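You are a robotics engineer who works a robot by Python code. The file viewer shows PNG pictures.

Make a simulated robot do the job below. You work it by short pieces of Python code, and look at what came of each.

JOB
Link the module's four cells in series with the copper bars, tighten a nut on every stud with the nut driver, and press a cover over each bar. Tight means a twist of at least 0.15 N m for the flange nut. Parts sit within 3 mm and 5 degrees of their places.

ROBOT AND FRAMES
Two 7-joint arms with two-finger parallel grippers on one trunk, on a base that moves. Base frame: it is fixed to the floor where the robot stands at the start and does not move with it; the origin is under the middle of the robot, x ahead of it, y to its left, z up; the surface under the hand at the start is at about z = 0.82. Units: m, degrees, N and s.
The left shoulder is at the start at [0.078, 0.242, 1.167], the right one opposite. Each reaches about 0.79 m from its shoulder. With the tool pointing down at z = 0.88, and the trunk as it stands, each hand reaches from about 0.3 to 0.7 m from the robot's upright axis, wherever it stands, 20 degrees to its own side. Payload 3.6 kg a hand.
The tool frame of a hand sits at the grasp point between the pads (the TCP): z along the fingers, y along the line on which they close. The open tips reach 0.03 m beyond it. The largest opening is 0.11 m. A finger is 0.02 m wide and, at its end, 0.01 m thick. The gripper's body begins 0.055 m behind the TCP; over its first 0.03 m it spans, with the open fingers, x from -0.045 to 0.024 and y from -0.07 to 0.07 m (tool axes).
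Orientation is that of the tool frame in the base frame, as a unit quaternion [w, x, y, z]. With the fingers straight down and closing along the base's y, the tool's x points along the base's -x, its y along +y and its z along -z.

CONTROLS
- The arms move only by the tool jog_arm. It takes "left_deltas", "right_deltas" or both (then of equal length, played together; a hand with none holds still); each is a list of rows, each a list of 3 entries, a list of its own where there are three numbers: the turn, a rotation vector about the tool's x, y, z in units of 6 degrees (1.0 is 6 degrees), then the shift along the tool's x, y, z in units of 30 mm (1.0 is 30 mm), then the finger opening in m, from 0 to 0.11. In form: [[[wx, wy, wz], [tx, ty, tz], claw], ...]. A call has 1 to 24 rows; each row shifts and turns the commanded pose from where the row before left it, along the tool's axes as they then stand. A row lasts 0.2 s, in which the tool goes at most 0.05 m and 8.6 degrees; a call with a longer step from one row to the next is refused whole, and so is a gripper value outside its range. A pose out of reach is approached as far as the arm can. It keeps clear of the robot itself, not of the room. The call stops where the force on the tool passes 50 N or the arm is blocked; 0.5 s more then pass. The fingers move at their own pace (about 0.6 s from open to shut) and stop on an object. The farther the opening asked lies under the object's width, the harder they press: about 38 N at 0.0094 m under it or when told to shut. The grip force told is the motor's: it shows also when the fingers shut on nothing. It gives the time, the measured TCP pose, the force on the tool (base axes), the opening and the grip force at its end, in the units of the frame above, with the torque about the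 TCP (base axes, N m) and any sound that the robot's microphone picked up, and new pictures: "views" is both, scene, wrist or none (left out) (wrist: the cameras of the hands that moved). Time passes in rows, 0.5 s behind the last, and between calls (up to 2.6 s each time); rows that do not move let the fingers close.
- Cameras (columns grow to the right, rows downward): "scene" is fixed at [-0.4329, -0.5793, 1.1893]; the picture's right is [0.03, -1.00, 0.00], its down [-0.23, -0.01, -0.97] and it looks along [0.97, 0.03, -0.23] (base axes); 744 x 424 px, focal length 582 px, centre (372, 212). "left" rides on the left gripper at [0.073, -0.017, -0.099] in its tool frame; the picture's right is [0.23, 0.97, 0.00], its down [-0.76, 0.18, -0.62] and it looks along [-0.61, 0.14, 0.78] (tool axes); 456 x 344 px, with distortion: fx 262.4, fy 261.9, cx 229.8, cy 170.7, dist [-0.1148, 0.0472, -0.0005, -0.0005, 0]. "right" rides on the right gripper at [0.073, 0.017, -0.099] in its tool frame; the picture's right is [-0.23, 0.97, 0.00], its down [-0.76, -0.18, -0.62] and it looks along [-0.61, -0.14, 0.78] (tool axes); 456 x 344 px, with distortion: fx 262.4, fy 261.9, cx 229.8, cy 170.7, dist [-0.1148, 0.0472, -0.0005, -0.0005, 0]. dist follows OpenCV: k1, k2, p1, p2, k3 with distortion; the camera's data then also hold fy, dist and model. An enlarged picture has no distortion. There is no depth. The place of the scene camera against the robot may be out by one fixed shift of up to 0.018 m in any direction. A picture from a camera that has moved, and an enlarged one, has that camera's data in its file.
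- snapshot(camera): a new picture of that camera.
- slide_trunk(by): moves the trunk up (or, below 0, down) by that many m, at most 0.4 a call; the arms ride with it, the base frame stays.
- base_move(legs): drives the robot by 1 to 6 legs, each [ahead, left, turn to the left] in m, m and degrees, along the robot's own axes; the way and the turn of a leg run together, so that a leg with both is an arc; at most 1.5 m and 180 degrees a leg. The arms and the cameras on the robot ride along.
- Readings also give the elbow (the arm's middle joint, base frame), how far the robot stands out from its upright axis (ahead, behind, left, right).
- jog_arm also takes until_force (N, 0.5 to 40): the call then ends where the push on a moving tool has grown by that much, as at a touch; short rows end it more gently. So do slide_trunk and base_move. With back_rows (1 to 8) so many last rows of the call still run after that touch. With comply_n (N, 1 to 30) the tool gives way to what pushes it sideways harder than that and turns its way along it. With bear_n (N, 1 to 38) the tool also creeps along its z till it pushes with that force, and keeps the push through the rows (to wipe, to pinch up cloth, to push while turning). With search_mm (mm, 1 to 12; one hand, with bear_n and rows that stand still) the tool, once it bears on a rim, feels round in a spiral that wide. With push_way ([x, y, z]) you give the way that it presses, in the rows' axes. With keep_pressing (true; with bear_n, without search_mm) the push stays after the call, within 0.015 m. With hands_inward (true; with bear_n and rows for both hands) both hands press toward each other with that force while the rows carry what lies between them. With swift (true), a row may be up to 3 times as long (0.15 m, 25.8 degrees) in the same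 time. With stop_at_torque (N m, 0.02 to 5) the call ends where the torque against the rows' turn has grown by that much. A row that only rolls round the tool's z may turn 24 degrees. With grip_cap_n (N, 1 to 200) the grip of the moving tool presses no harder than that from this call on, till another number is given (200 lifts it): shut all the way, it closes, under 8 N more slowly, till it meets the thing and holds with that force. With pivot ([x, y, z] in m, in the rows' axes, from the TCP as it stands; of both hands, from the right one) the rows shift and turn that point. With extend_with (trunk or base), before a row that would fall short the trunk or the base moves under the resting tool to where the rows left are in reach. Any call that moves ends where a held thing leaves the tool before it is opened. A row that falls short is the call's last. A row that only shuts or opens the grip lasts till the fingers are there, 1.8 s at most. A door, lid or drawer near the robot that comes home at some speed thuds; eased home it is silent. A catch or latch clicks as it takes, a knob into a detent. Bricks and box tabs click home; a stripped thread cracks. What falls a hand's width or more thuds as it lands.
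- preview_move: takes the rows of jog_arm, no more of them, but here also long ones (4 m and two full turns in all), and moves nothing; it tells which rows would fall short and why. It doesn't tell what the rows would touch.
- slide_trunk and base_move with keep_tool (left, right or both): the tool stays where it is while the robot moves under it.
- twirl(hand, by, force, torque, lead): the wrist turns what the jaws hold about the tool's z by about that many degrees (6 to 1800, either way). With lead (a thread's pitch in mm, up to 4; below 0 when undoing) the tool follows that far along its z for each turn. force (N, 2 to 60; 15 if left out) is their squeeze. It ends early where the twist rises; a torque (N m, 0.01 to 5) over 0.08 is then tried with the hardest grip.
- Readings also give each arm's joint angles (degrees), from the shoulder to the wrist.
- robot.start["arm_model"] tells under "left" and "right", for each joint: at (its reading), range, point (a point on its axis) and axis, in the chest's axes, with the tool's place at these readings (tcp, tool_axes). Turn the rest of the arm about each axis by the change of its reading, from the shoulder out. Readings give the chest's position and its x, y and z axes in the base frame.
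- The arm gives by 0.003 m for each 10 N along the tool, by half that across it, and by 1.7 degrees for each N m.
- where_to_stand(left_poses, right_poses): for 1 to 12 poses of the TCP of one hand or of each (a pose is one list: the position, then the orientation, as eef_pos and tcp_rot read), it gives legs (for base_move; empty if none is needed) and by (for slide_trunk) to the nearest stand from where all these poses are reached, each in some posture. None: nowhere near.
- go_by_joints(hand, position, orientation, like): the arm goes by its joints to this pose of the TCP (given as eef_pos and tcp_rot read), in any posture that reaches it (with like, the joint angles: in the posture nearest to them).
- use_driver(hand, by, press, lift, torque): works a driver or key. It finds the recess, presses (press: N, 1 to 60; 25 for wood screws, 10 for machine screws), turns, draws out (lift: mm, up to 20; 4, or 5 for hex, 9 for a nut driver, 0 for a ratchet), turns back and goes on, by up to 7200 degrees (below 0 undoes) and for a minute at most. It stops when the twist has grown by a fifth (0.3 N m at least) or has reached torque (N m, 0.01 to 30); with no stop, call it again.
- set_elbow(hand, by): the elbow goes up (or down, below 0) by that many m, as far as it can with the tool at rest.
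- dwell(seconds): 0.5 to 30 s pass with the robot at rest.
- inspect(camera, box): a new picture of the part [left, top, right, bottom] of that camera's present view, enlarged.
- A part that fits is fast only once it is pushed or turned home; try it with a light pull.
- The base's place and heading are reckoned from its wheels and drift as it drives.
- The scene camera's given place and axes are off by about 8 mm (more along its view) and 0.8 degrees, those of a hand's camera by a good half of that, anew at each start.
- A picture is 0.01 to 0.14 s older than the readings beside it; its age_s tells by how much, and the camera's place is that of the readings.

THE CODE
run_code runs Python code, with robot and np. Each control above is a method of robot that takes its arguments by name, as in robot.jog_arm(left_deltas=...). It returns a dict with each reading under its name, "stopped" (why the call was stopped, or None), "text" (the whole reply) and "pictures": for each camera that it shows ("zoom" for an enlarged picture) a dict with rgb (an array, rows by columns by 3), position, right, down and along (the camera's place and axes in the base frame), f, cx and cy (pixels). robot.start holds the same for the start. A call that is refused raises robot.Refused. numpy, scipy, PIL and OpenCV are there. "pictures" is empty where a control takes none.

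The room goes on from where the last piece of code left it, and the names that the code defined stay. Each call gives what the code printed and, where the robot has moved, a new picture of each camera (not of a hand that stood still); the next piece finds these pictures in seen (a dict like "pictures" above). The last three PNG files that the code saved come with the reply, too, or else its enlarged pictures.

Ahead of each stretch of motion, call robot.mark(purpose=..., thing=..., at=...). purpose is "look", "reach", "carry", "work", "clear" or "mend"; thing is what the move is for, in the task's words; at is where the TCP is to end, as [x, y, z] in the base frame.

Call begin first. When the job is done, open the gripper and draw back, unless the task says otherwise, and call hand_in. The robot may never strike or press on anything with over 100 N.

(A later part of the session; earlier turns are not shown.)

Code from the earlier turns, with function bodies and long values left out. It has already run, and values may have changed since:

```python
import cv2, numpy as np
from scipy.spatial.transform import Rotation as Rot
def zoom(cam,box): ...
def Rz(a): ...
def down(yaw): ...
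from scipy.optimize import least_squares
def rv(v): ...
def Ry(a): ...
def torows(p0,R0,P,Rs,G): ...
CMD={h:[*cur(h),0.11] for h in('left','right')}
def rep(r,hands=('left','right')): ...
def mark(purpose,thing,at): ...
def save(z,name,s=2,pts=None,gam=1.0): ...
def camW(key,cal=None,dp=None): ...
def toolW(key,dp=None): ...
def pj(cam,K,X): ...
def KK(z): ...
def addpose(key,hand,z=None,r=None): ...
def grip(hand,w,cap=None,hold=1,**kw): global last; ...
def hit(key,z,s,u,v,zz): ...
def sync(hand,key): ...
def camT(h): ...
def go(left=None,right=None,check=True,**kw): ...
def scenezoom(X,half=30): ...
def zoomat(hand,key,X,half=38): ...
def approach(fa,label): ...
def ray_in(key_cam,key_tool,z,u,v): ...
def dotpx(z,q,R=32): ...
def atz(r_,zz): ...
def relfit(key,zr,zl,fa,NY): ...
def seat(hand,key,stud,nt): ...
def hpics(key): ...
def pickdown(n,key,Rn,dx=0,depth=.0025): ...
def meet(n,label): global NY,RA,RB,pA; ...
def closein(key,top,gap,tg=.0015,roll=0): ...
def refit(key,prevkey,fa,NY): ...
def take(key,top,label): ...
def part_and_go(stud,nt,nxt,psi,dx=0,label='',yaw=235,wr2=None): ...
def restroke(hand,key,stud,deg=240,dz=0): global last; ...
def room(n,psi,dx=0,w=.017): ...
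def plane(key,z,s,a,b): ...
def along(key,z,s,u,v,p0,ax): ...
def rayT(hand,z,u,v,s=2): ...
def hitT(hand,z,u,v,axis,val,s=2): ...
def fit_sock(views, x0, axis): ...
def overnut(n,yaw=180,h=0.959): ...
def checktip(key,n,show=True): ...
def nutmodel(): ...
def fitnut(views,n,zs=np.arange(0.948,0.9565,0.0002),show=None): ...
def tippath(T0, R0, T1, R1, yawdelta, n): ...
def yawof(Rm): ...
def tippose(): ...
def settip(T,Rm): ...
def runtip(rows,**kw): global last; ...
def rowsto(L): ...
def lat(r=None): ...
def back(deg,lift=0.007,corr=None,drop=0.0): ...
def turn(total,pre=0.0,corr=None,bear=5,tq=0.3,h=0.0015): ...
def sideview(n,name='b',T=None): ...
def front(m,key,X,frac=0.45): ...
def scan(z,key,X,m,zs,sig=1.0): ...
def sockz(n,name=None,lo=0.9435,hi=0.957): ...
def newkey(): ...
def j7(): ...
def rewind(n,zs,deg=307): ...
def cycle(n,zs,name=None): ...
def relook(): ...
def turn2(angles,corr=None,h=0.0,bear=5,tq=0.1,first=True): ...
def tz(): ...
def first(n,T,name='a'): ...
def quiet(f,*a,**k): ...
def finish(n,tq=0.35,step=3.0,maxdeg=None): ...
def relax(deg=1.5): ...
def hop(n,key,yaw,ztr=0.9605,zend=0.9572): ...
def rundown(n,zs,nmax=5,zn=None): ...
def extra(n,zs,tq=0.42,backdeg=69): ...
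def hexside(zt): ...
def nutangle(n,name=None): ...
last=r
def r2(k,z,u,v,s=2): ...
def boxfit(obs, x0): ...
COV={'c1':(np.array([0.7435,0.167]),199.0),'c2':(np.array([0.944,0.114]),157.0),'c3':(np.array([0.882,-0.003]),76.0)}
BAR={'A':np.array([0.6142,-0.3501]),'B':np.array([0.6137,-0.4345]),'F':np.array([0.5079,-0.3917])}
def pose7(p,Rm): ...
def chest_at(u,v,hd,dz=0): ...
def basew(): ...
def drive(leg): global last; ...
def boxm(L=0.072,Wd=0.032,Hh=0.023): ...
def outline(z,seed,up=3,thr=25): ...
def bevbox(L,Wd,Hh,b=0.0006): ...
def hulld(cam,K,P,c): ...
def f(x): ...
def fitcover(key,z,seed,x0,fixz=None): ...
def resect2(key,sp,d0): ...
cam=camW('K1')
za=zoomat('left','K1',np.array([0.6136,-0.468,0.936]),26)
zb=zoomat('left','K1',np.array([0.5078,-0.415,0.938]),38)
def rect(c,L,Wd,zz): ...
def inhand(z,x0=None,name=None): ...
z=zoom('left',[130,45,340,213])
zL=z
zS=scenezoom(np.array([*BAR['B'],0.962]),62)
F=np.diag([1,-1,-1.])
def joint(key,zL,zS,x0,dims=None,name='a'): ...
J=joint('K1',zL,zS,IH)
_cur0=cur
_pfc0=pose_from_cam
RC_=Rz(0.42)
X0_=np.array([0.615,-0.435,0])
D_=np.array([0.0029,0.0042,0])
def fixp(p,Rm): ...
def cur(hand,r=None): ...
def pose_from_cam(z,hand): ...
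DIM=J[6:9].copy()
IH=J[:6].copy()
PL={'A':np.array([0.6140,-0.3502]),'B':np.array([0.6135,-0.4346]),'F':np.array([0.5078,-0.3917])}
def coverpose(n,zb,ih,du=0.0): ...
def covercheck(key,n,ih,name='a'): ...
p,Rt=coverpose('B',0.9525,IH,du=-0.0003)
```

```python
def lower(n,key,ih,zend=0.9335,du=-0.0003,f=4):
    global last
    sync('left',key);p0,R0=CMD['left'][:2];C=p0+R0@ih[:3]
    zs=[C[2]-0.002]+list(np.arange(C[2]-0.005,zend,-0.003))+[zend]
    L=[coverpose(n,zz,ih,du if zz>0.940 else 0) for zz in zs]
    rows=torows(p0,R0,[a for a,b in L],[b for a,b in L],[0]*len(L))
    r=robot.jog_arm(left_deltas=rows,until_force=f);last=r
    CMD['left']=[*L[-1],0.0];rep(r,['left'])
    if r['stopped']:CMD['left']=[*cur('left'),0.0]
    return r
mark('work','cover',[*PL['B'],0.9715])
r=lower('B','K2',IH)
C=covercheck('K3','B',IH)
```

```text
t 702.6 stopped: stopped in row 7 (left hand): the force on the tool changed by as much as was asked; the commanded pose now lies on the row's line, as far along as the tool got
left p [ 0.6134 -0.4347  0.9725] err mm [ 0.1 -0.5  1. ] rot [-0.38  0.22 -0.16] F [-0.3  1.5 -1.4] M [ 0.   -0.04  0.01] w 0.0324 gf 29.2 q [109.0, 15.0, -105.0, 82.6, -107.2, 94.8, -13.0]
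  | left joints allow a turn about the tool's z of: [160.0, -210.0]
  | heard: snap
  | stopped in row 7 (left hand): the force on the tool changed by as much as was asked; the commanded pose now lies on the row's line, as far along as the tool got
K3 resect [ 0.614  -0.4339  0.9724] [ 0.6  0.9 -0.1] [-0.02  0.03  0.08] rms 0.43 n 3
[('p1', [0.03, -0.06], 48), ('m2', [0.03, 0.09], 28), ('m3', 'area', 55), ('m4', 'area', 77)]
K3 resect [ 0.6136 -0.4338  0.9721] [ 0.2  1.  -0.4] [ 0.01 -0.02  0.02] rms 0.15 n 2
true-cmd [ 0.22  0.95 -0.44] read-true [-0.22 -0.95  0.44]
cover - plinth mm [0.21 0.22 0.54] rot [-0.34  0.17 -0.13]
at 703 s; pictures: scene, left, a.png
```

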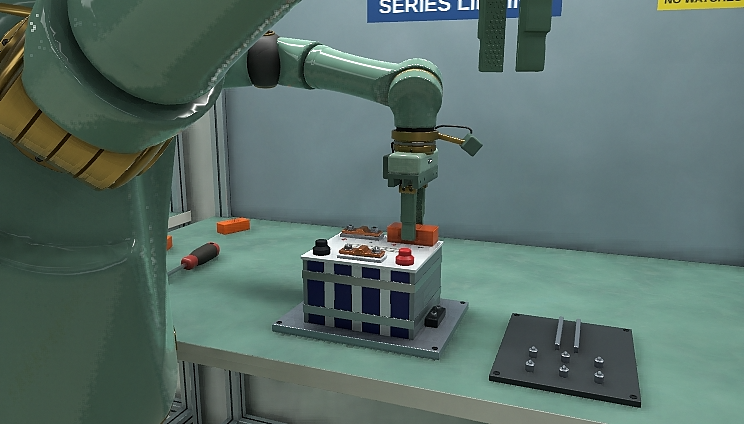

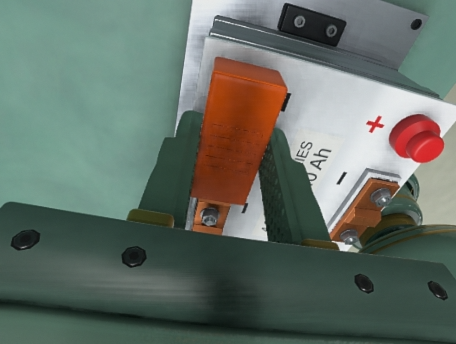

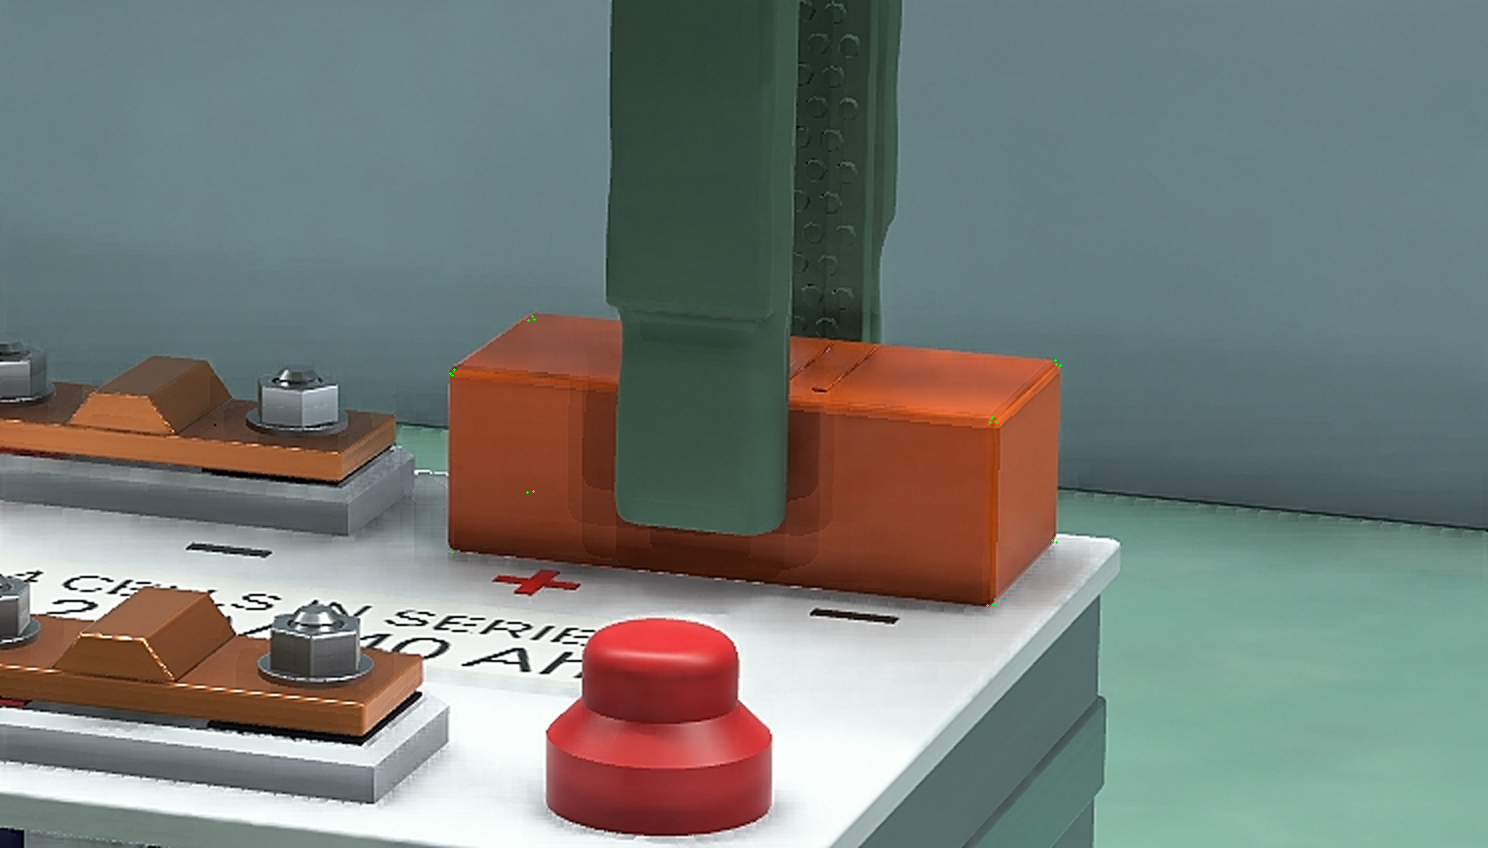

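```python
def presshome(f=15,n=4):
    global last
    r=robot.jog_arm(left_deltas=[[[0,0,0],[0,0,0],0.0]]*n,bear_n=f);last=r
    rep(r,['left']);CMD['left']=[*cur('left'),0.0];return r
r=presshome()
C=covercheck('K4','B',IH)
```

```text
t 703.7 stopped: None
left p [ 0.6134 -0.4347  0.9725] err mm [0. 0. 0.] rot [0. 0. 0.] F [ 1.8  3.9 15.9] M [ 0.04 -0.06 -0.05] w 0.0324 gf 28.9 q [108.9, 14.9, -105.1, 82.2, -107.2, 94.9, -13.1]
  | left joints allow a turn about the tool's z of: [160.0, -210.0]
K4 resect [ 0.6139 -0.4339  0.9723] [ 0.5  0.9 -0.2] [-0.02  0.01  0.09] rms 0.43 n 3
[('p1', [0.03, -0.06], 48), ('m2', [0.02, 0.09], 28), ('m3', 'area', 55), ('m4', 'area', 77)]
K4 resect [ 0.6136 -0.4338  0.972 ] [ 0.2  1.  -0.5] [ 0.01 -0.02  0.02] rms 0.17 n 2
true-cmd [ 0.17  0.95 -0.54] read-true [-0.17 -0.95  0.54]
cover - plinth mm [0.17 0.22 0.44] rot [-0.34  0.17 -0.12]
at 704 s; pictures: scene, a.png
```

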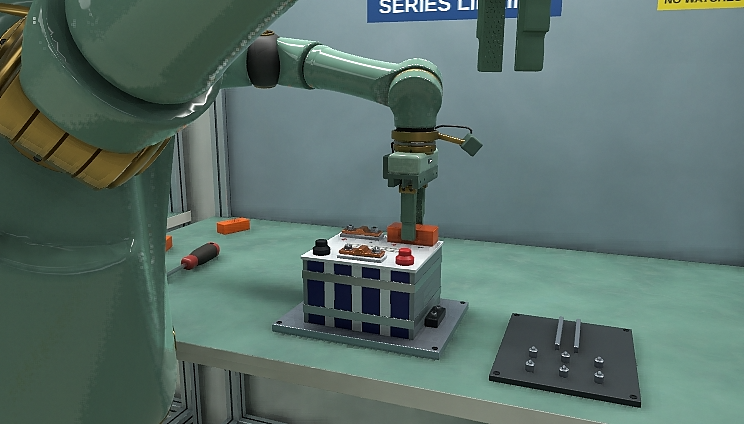

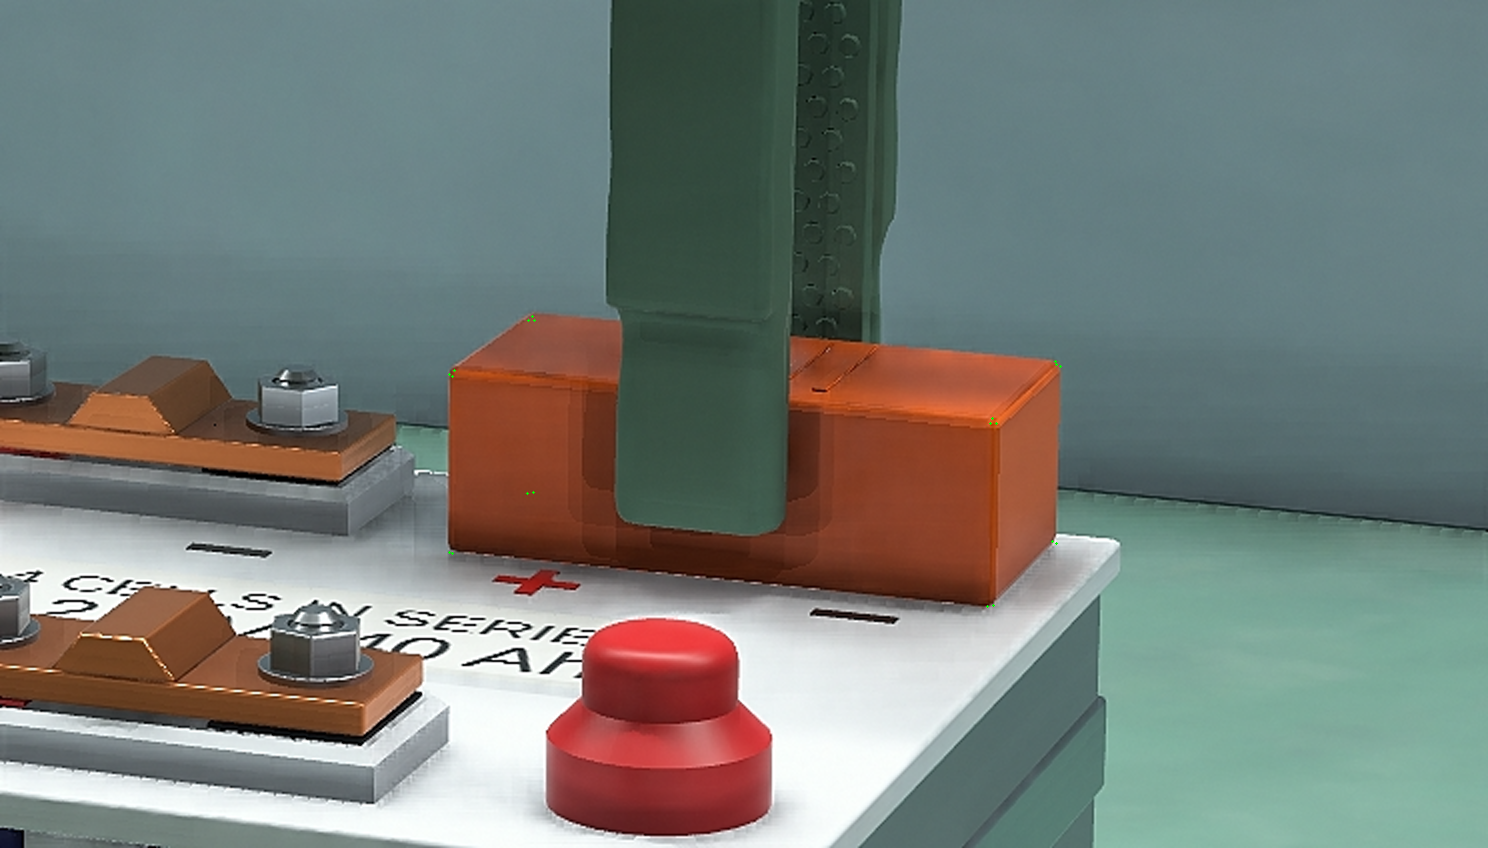

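```python
p0,R0=CMD['left'][:2]
mark('clear','cover',p0+[0,0,0.04])
r=go(left=[(p0,R0,0.046)],check=False)
c,y=COV['c2'];Rc=down(y)@Ry(15)
pc=np.array([*c,0.838])-Rc@[0,0,0.022]
ph=pc-Rc[:,2]*0.062
mark('reach','cover',pc)
r=go(left=[(p0+[0,0,0.05],R0,0.05),(np.array([0.76,-0.20,1.01]),down(120)@Ry(7),0.055),(ph+[-0.02,-0.02,0.03],Rc,0.055),(ph,Rc,0.055)],blend=0.03)
z=zoom('left',[130,20,330,171]);addpose('C2','left',z);C2z=z
x,e=fitcover('C2',z,pj(camW('C2'),KK(z),[*c,0.845])[0],np.r_[c,y,0.821]);print(x,e)
save(z,'a',2,pj(camW('C2'),KK(z),bevbox(*DIM)@Rz(x[2]).T+[x[0],x[1],x[3]]))
save(scenezoom(np.array([*PL['B'],0.950]),62),'b',1)
```

```text
t 705.3 stopped: None
left p [ 0.614  -0.4349  0.9728] err mm [ 0.6 -0.1  0.3] rot [0. 0. 0.] F [-0.4  0.1 -0.4] M [-0.03  0.01 -0.01] w 0.0463 gf 0.0 q [109.0, 15.0, -105.1, 82.4, -107.2, 94.8, -13.1]
  | left joints allow a turn about the tool's z of: [160.0, -210.0]
t 709.8 stopped: None
left p [0.9248 0.1234 0.9128] err mm [ 0.8  0.9 -6.3] rot [ 0.37 -0.05 -0.1 ] F [0.1 0.3 0. ] M [-0.01  0.02 -0.02] w 0.0554 gf 0.1 q [108.5, 93.1, -111.1, 77.2, -109.2, 74.4, -19.1]
  | left joints allow a turn about the tool's z of: [150.0, -190.0]
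[  0.945    0.1126 157.3403   0.8253] 0.19277995396987535
at 710 s; pictures: scene, left, a.png, b.png
```

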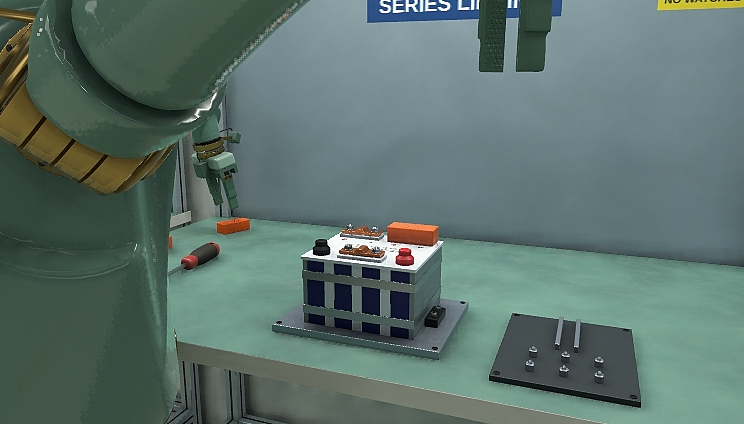

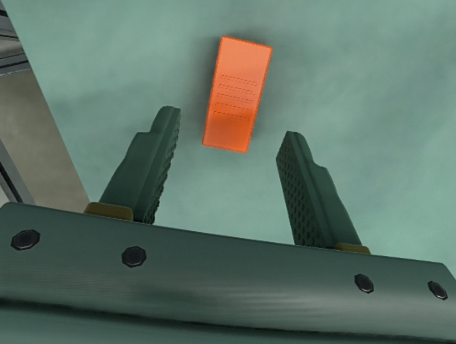

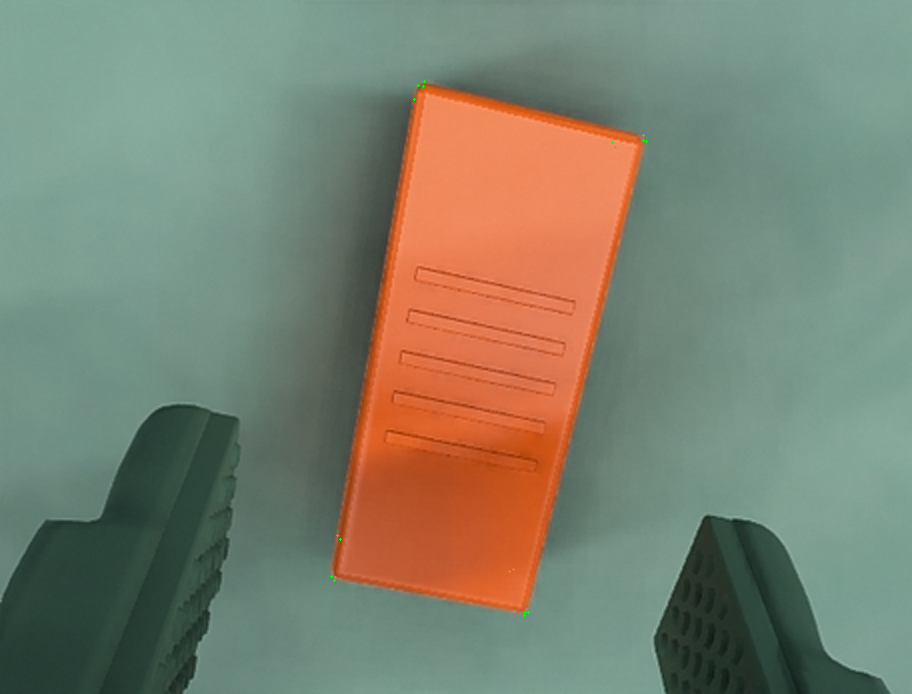

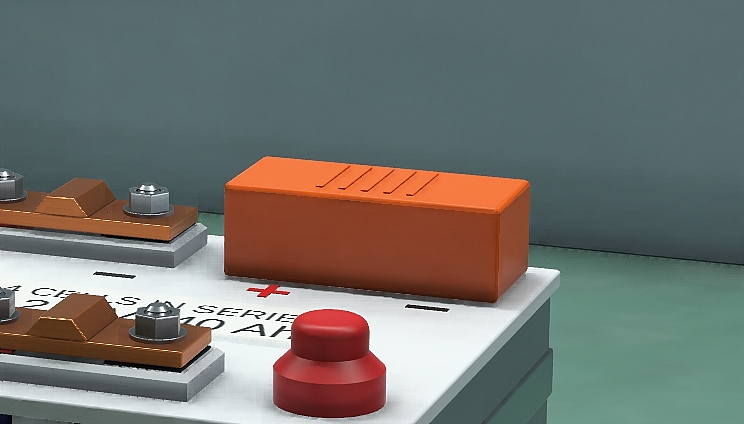

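```python
CMD['left'][:2]=cur('left');addpose('C2','left',C2z)
x,e=fitcover('C2',C2z,pj(camW('C2'),KK(C2z),[*c,0.845])[0],np.r_[c,y,0.821]);print(x,e)
sync('left','C2')
Rc=down(x[2])@Ry(15);pc=np.array([x[0],x[1],x[3]+0.0165])-Rc@[0,0,0.022];print(pc)
assert pc[2]>0.857
r=go(left=[(pc-Rc[:,2]*0.025,Rc,0.05),(pc,Rc,0.047)],vmax=0.022)
z=zoom('left',[120,60,340,226]);addpose('C2b','left',z)
x2,e=fitcover('C2b',z,pj(camW('C2b'),KK(z),[*x[:2],0.845])[0],x);print(x2,e,toolW('C2b')[1].T@(np.r_[x2[:2],x2[3]]-toolW('C2b')[0]))
save(z,'a',2,pj(camW('C2b'),KK(z),bevbox(*DIM)@Rz(x2[2]).T+[x2[0],x2[1],x2[3]]))
```

```text
[  0.9455   0.1133 157.2914   0.8222] 0.24146577732244623
[0.9402 0.1155 0.8599]
t 710.9 stopped: None
left p [0.9398 0.1163 0.8619] err mm [-0.4  0.7  2. ] rot [-0.27 -0.    0.15] F [-0.3  0.3 -0.5] M [-0.02  0.03  0.05] w 0.0472 gf 0.2 q [101.0, 86.4, -115.9, 69.4, -96.8, 61.1, -17.4]
  | left joints allow a turn about the tool's z of: [150.0, -190.0]
[  0.9457   0.1133 157.19     0.8201] 0.27225741431698225 [-0.0044  0.0003  0.041 ]
at 711 s; pictures: scene, left, a.png
```

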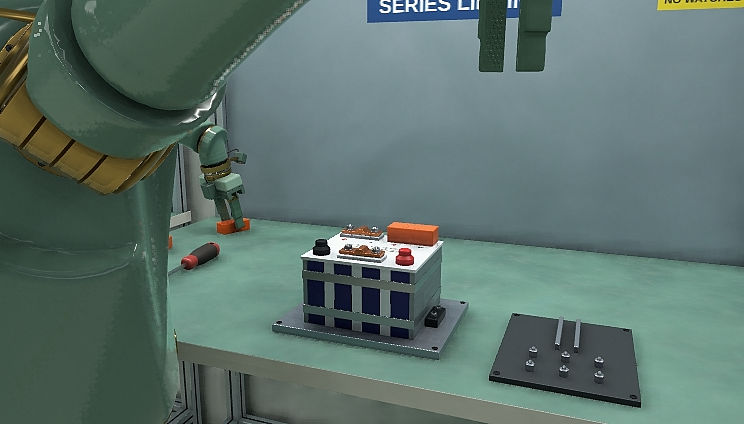

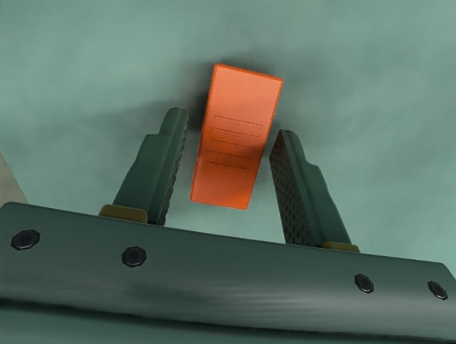

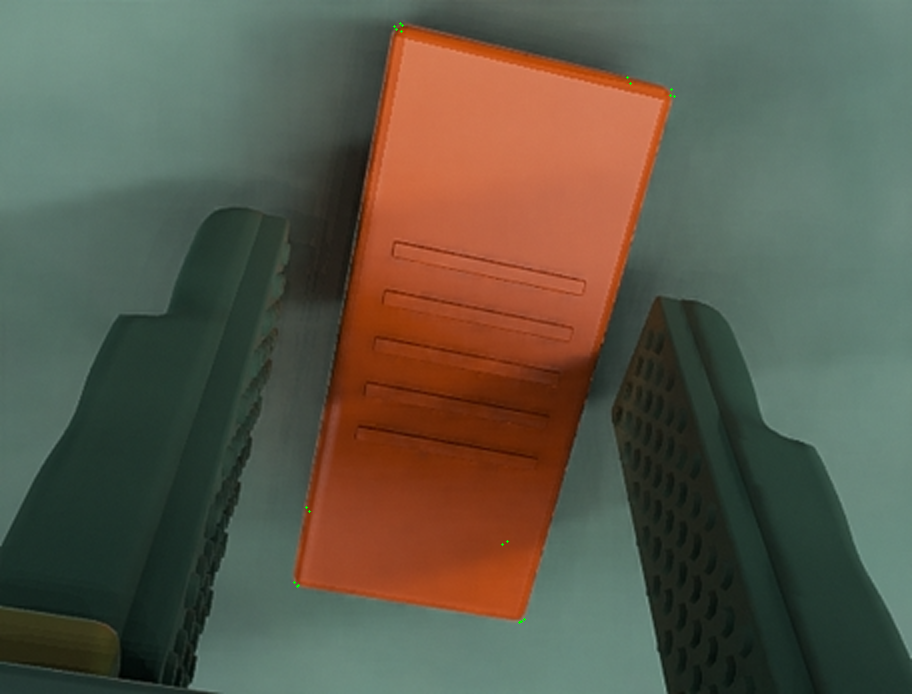

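```python
pT,RT=toolW('C2b')
ih0=np.r_[RT.T@(np.r_[x2[:2],x2[3]]-pT),Rot.from_matrix(RT.T@down(x2[2])).as_rotvec()];ih0[1]=0;print(ih0)
r=grip('left',0.0,cap=30)
CMD['left'][:2]=[pT,RT]
def cp(C,yaw,ih): Rt=down(yaw)@rv(ih[3:6]).T;return np.array(C,float)-Rt@ih[:3],Rt
mark('carry','cover',coverpose('A',0.9335,ih0)[0])
r=go(left=[(pT+[-0.01,-0.005,0.06],RT),cp([0.70,-0.22,0.985],100,ih0),cp([*PL['A'],0.982],89.68,ih0),coverpose('A',0.958,ih0)],blend=0.03)
def joint(key,zL,zS,x0,name='a'):
    pT,RT=toolW(key);ct=camT('left');cs=camW('scene')
    def Pt(x): return (bevbox(*DIM)@F)@rv(x[3:6]).T+x[:3]
    def cpt(x,v): return rv(x[3:6])@np.array(v)+x[:3]
    cL=outline(zL,pj(ct,KK(zL),cpt(x0,[0.01,0,-0.024]))[0])
    seeds=[pj(cs,KK(zS),pT+RT@cpt(x0,[sx*0.027,0.016,-0.014]))[0] for sx in(-1,1)]
    cS=np.vstack([outline(zS,sd,thr=35) for sd in seeds])
    cL=cL[np.abs(hulld(ct,KK(zL),Pt(x0),cL))<zL['f']*0.015]
    cS=cS[np.abs(hulld(cs,KK(zS),Pt(x0)@RT.T+pT,cS))<zS['f']*0.002]
    def f(x): return np.r_[hulld(ct,KK(zL),Pt(x),cL),hulld(cs,KK(zS),Pt(x)@RT.T+pT,cS)*.6,(x[3:6]-x0[3:6])/0.01]
    s=least_squares(f,x0,x_scale=1e-3,loss='cauchy',f_scale=0.3)
    print('bottom centre mm',(s.x[:3]*1000).round(2),'rot',np.degrees(s.x[3:6]).round(2),len(cL),len(cS),'inl',(np.abs(s.fun)<.6).sum())
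    save(zS,name,2,pj(cs,KK(zS),Pt(s.x)@RT.T+pT));save(zL,'b',2,pj(ct,KK(zL),Pt(s.x)))
    return s.x
look_mod2('left','K5',sp=.002)
zL=zoom('left',[130,45,350,221]);zS=scenezoom(np.array([*PL['A'],0.958]),62)
IH=joint('K5',zL,zS,ih0)
pT,RT=toolW('K5');print('cover-plinth',((pT+RT@IH[:3]-[*PL['A'],0.9335])*1000).round(2))
```

```text
[-0.0044  0.      0.041   0.0016 -0.2625  0.0033]
t 711.9 stopped: None
left p [0.9394 0.1164 0.8623] err mm [-0.8  0.8  2.4] rot [-0.05 -0.01  0.18] F [-1.   0.3  1. ] M [-0.03 -0.02 -0.02] w 0.032 gf 29.2 q [101.1, 86.4, -115.8, 69.5, -97.0, 61.3, -17.4]
  | left joints allow a turn about the tool's z of: [150.0, -190.0]
t 715.9 stopped: None
left p [ 0.6138 -0.3453  0.9992] err mm [-0.3 -1.5  0.5] rot [0.22 0.24 0.04] F [-0.4  0.6  0.3] M [-0.01  0.03  0.01] w 0.032 gf 29.3 q [110.4, 40.8, -98.4, 115.7, -114.2, 85.1, 1.1]
  | left joints allow a turn about the tool's z of: [180.0, -200.0]
K5 resect [ 0.6141 -0.3453  0.999 ] [-0.2 -0.4  0. ] [0.02 0.   0.04] rms 0.15 n 3
[('p2', [0.04, 0.0], 48), ('p3', 'area', 93), ('m1', [-0.0, -0.0], 28), ('m2', [-0.03, 0.0], 28)]
K5 resect [ 0.6141 -0.3453  0.999 ] [-0.2 -0.4  0. ] [0.02 0.   0.04] rms 0.15 n 3
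true-cmd [ 0.01 -1.51  0.26] read-true [-0.27  0.05  0.21]
bottom centre mm [-5.14 -0.27 41.92] rot [  0.55 -14.94  -0.03] 320 456 inl 630
cover-plinth [ 0.21 -0.93 23.66]
at 716 s; pictures: scene, left, a.png, b.png
```

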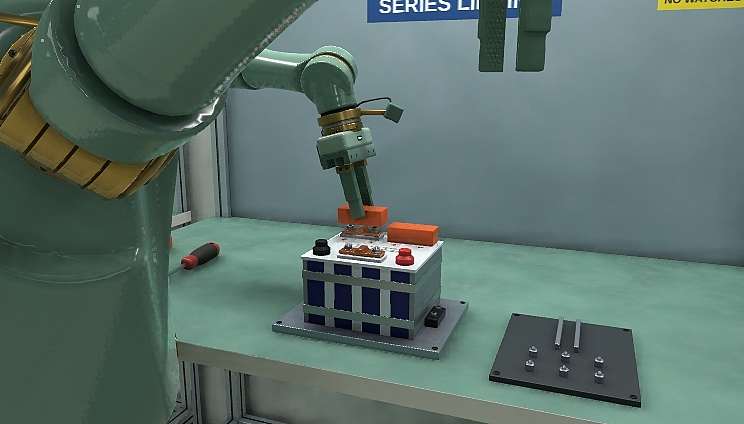

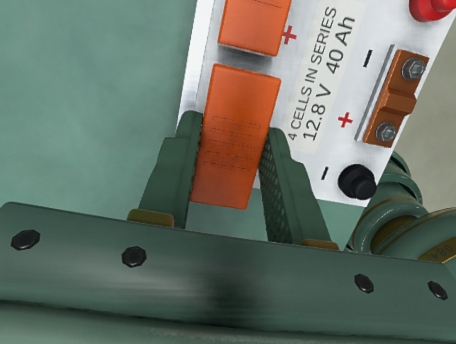

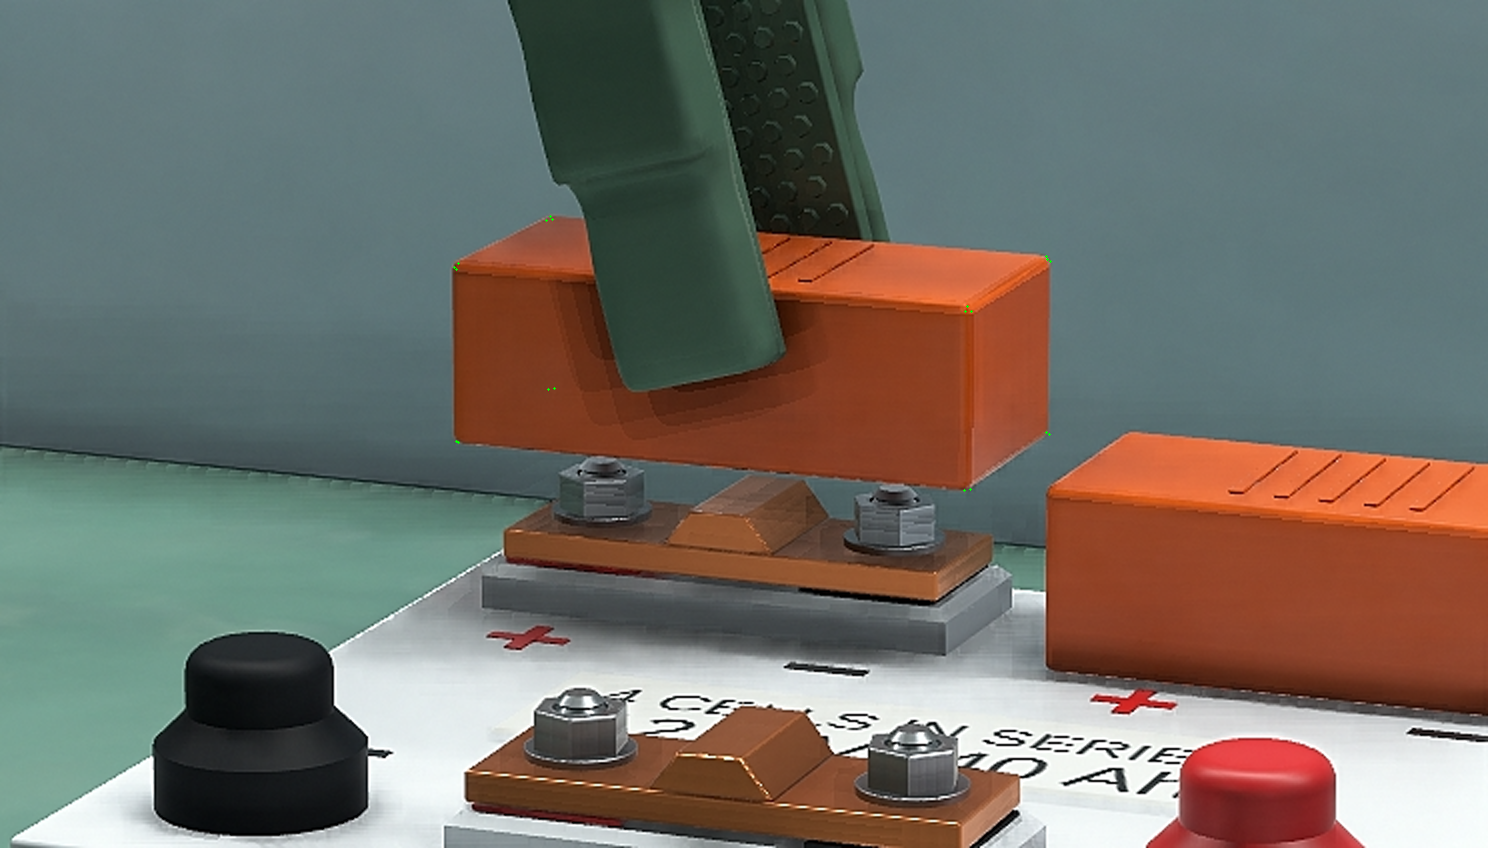

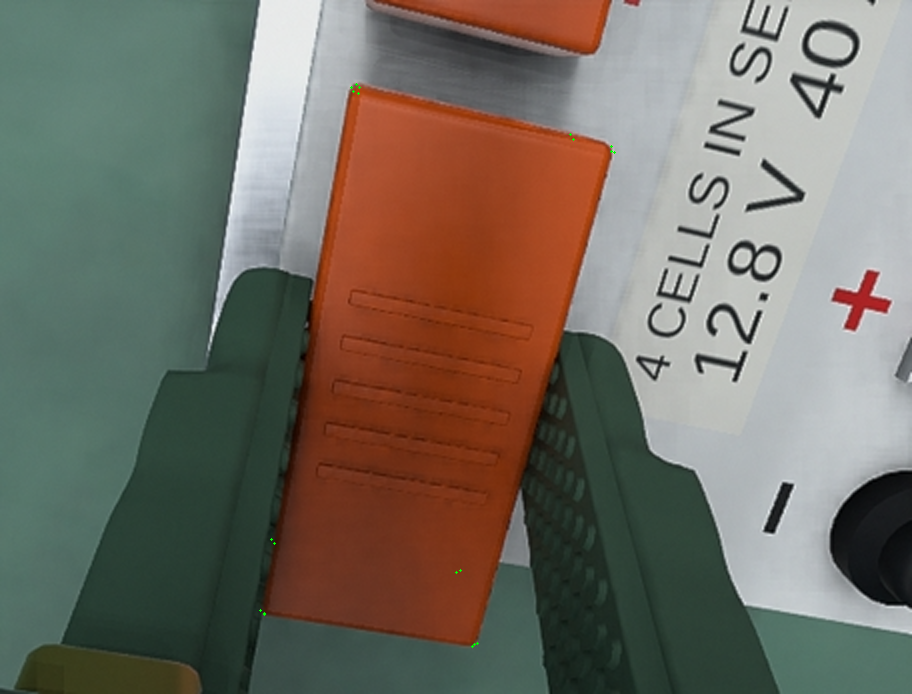

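```python
IH[3]=np.radians(0.15)
mark('work','cover',coverpose('A',0.9335,IH)[0])
r=lower('A','K5',IH,du=-0.0005)
C=covercheck('K6','A',IH)
```

```text
t 718.0 stopped: None
left p [ 0.6141 -0.3457  0.9774] err mm [ 0.2 -1.3  2.1] rot [-0.01  0.    0.13] F [ 0.1 -0.5  0.5] M [ 0.02 -0.03 -0.03] w 0.032 gf 29.1 q [107.7, 40.9, -99.6, 116.0, -116.7, 82.8, 2.6]
  | left joints allow a turn about the tool's z of: [180.0, -200.0]
  | heard: snap
K6 resect [ 0.6145 -0.3447  0.976 ] [ 0.6  0.2 -0.2] [ 0.07 -0.01  0.1 ] rms 0.26 n 3
[('p2', [0.05, -0.01], 47), ('p3', 'area', 103), ('m1', [0.0, -0.0], 28), ('m2', [-0.05, 0.01], 28), ('m3', 'area', 63)]
K6 resect [ 0.6145 -0.3447  0.976 ] [ 0.6  0.2 -0.2] [ 0.07 -0.01  0.1 ] rms 0.26 n 3
true-cmd [ 0.6  -0.33  0.66] read-true [-0.38 -1.02  1.41]
cover - plinth mm [ 0.6  -0.26  0.66] rot [0.09 0.02 0.2 ]
at 718 s; pictures: scene, left, a.png
```

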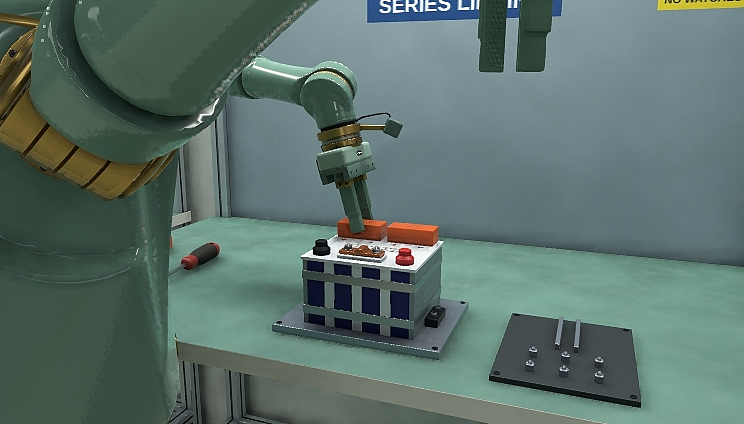

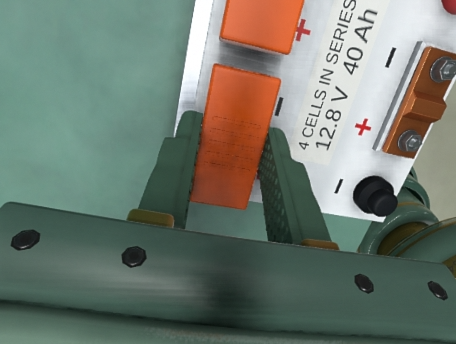

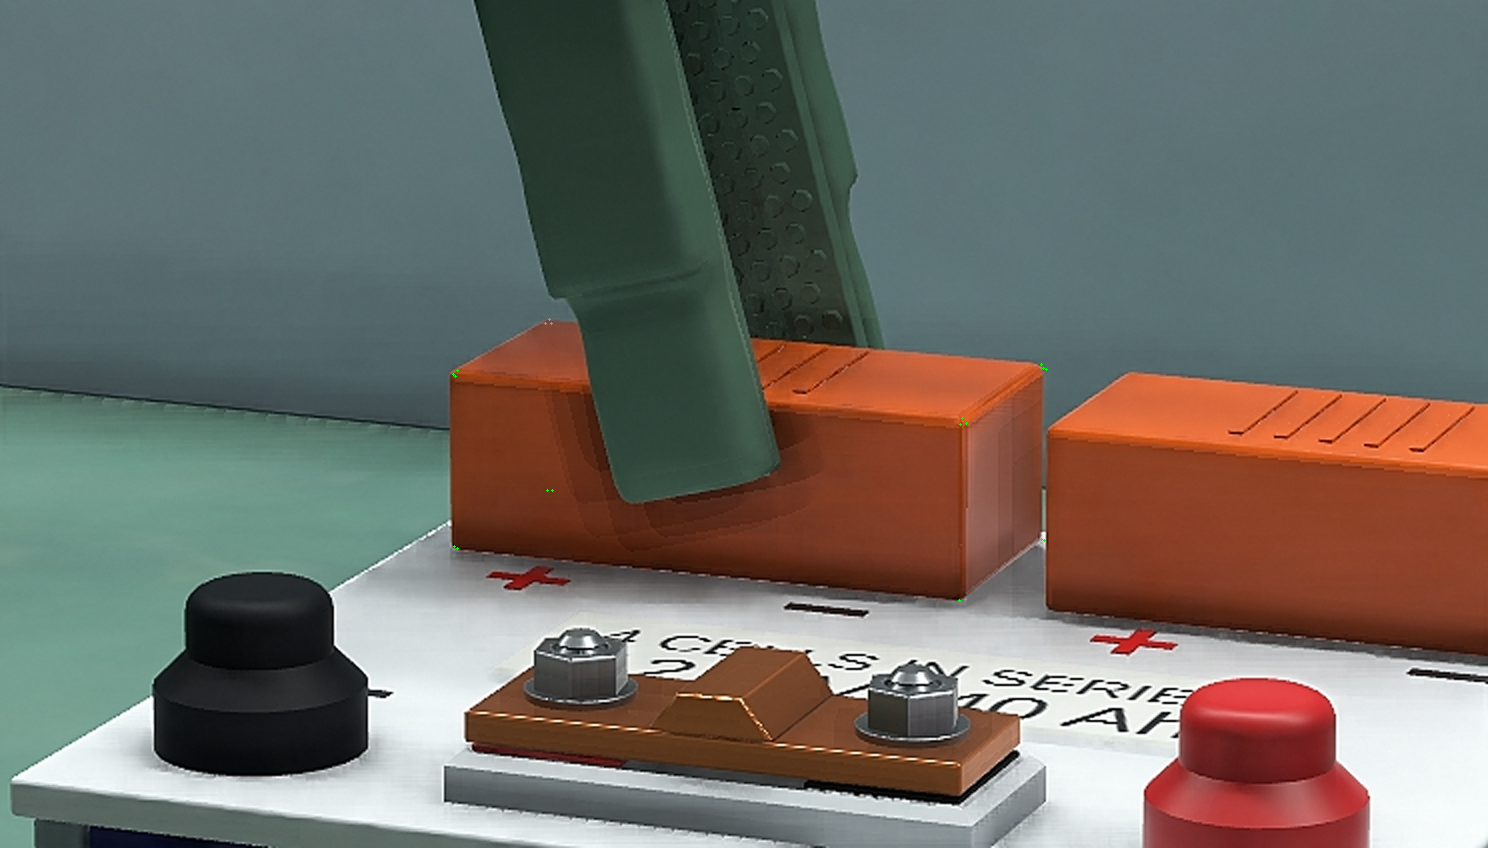

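```python
def presshome(f=15,n=4):
    global last
    way=CMD['left'][1].T@np.array([0,0,-1.])
    r=robot.jog_arm(left_deltas=[[[0,0,0],[0,0,0],0.0]]*n,bear_n=f,push_way=[float(x) for x in way]);last=r
    rep(r,['left']);return r
r=presshome()
C=covercheck('K7','A',IH)
```

```text
t 719.0 stopped: None
left p [ 0.6141 -0.3457  0.9774] err mm [ 0.2 -1.3  2.1] rot [-0.08 -0.09  0.14] F [ 0.4  2.6 15.4] M [0.15 0.01 0.01] w 0.032 gf 29.1 q [107.6, 40.8, -99.5, 115.8, -116.8, 82.8, 2.4]
  | left joints allow a turn about the tool's z of: [180.0, -200.0]
K7 resect [ 0.6144 -0.3447  0.976 ] [ 0.5  0.2 -0.2] [ 0.06 -0.01  0.1 ] rms 0.28 n 3
[('p2', [0.06, -0.02], 47), ('p3', 'area', 103), ('m1', [-0.0, 0.01], 28), ('m2', [-0.05, 0.01], 28), ('m3', 'area', 63)]
K7 resect [ 0.6144 -0.3447  0.976 ] [ 0.5  0.2 -0.2] [ 0.06 -0.01  0.1 ] rms 0.28 n 3
true-cmd [ 0.57 -0.32  0.62] read-true [-0.35 -1.02  1.45]
cover - plinth mm [ 0.6  -0.29  0.62] rot [ 0.05 -0.01  0.2 ]
at 719 s; pictures: scene, a.png
```

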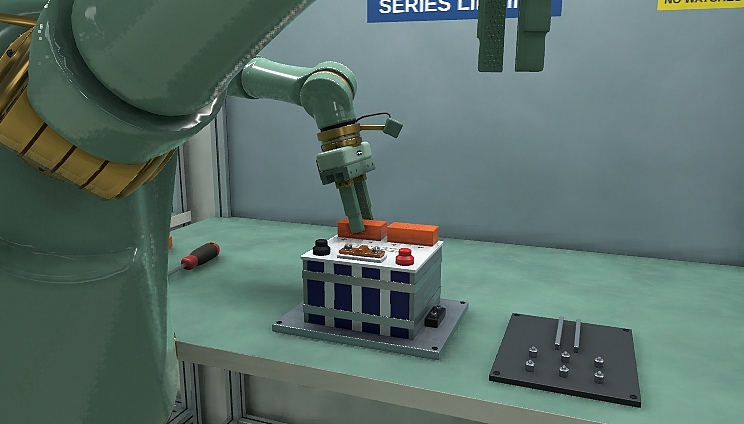

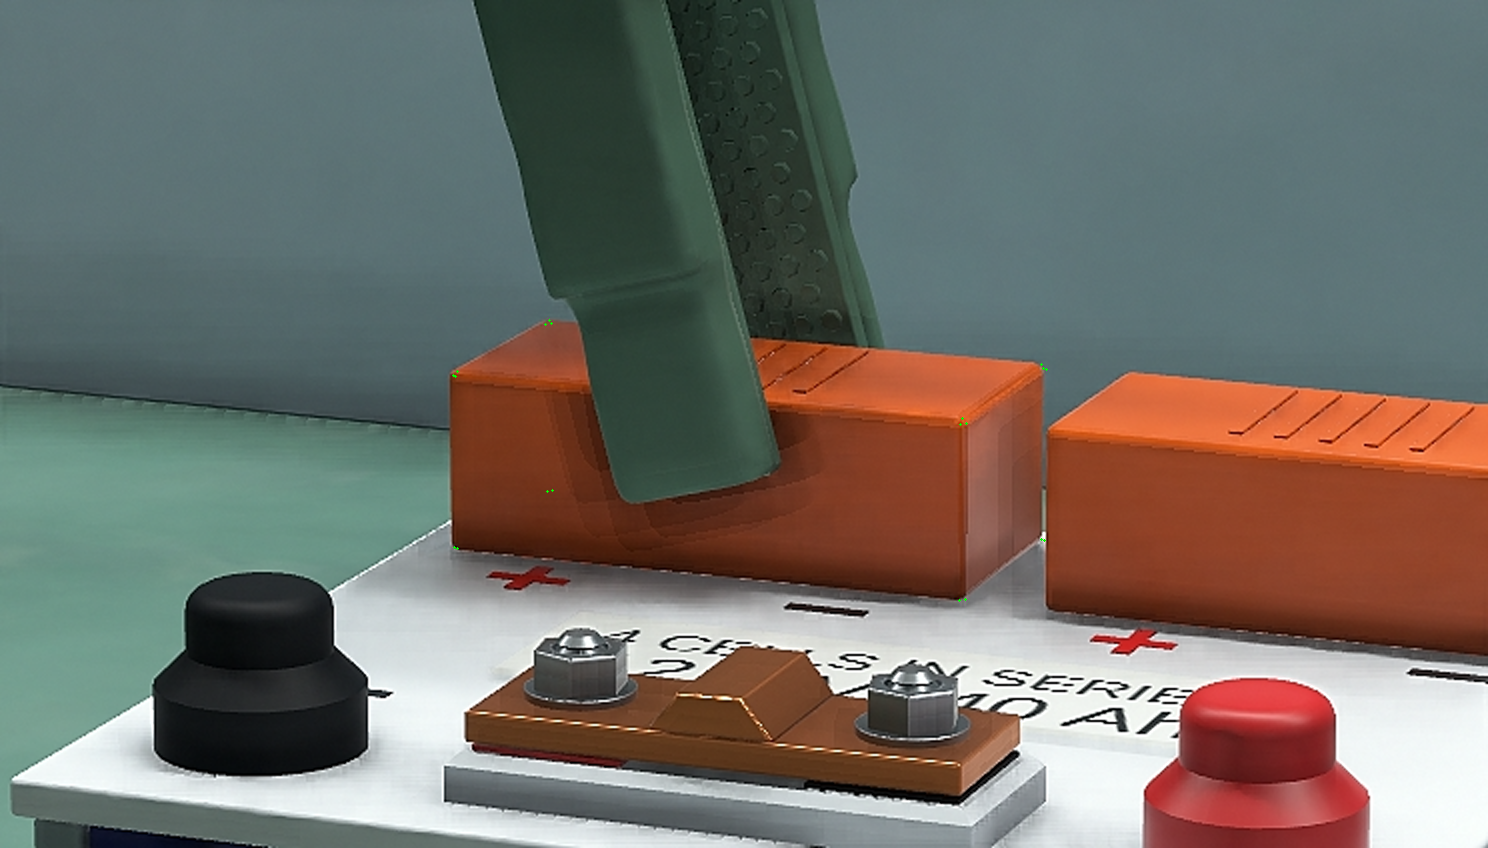

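```python
p0,R0=CMD['left'][:2]
mark('clear','cover',p0+[0,0,0.04])
r=go(left=[(p0,R0,0.046)],check=False)
c,y=COV['c1'];Rc=down(y)
ph=np.array([*c,0.925])
mark('reach','cover',[*c,0.859])
r=go(left=[(p0+[0,0.006,0.05],R0,0.05),(np.array([0.68,-0.12,1.01]),down(140)@Ry(6),0.055),(ph+[-0.005,-0.02,0.03],down(195),0.055),(ph,Rc,0.055)],blend=0.03)
CMD['left'][0]=(CMD['left'][0]+3*cur('left')[0])/4
z=zoom('left',[130,10,330,161]);addpose('C1','left',z);C1z=z
x,e=fitcover('C1',z,pj(camW('C1'),KK(z),[*c,0.845])[0],np.r_[c,y,0.821]);print(x,e)
save(z,'a',2,pj(camW('C1'),KK(z),bevbox(*DIM)@Rz(x[2]).T+[x[0],x[1],x[3]]))
```

```text
t 720.7 stopped: None
left p [ 0.6138 -0.3452  0.978 ] err mm [-0.1 -0.8  2.7] rot [-0.01  0.02  0.29] F [-0.1 -1.1  0.1] M [-0.02 -0.02  0.02] w 0.0462 gf 0.2 q [107.7, 41.0, -99.5, 116.0, -116.7, 83.0, 2.5]
  | left joints allow a turn about the tool's z of: [180.0, -200.0]
t 725.2 stopped: None
left p [0.7434 0.1648 0.9199] err mm [-0.1 -2.2 -5.1] rot [-0.15  0.07  0.21] F [ 0.5 -0.7 -0.2] M [-0.01 -0.   -0.04] w 0.0541 gf 0.0 q [114.8, 120.9, -105.1, 112.3, -133.3, 110.1, 16.5]
  | left joints allow a turn about the tool's z of: [200.0, -170.0]
[  0.7424   0.1646 200.7708   0.8219] 0.36462341657141906
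at 725 s; pictures: scene, left, a.png
```

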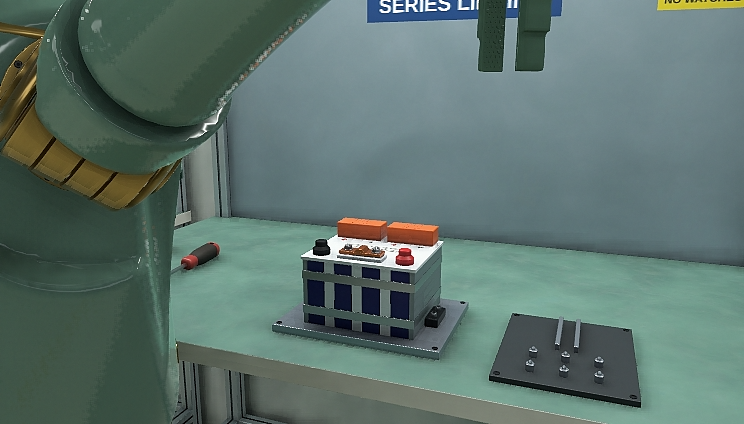

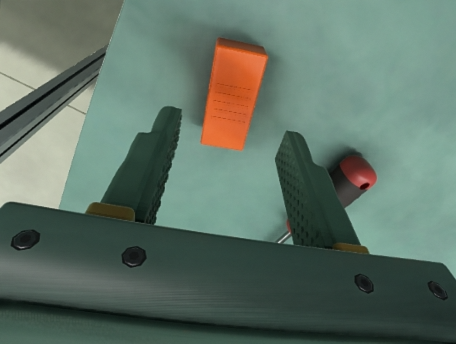

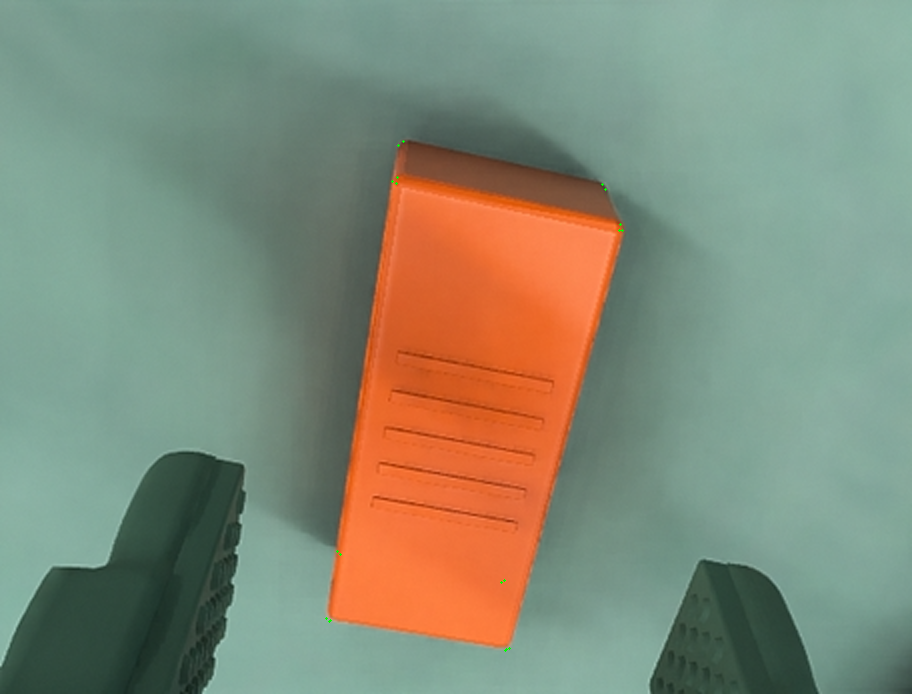

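```python
sync('left','C1')
Rc=down(x[2]);pc=np.array([x[0],x[1],x[3]+0.0375]);print(pc)
r=go(left=[(pc+[0,0,0.025],Rc,0.05),(pc,Rc,0.047)],vmax=0.022)
z=zoom('left',[120,50,350,224]);addpose('C1b','left',z)
x2,e=fitcover('C1b',z,pj(camW('C1b'),KK(z),[*x[:2],0.845])[0],x)
pT,RT=toolW('C1b');ih0=np.r_[RT.T@(np.r_[x2[:2],x2[3]]-pT),Rot.from_matrix(RT.T@down(x2[2])).as_rotvec()];print(x2,e,ih0)
save(z,'a',2,pj(camW('C1b'),KK(z),bevbox(*DIM)@Rz(x2[2]).T+[x2[0],x2[1],x2[3]]))
```

```text
[0.7424 0.1646 0.8594]
t 726.3 stopped: None
left p [0.7419 0.1646 0.8588] err mm [-0.5 -0.1 -0.6] rot [ 0.19 -0.18 -0.08] F [-0.2  0.   0.1] M [-0.02 -0.01 -0.01] w 0.0471 gf 0.0 q [118.7, 120.5, -119.3, 109.6, -133.2, 97.3, 24.4]
  | left joints allow a turn about the tool's z of: [210.0, -170.0]
[  0.7423   0.1645 200.7665   0.8217] 0.30097196082374467 [-0.0002  0.0004  0.0372 -0.0011 -0.0017  0.0001]
at 726 s; pictures: scene, left, a.png
```

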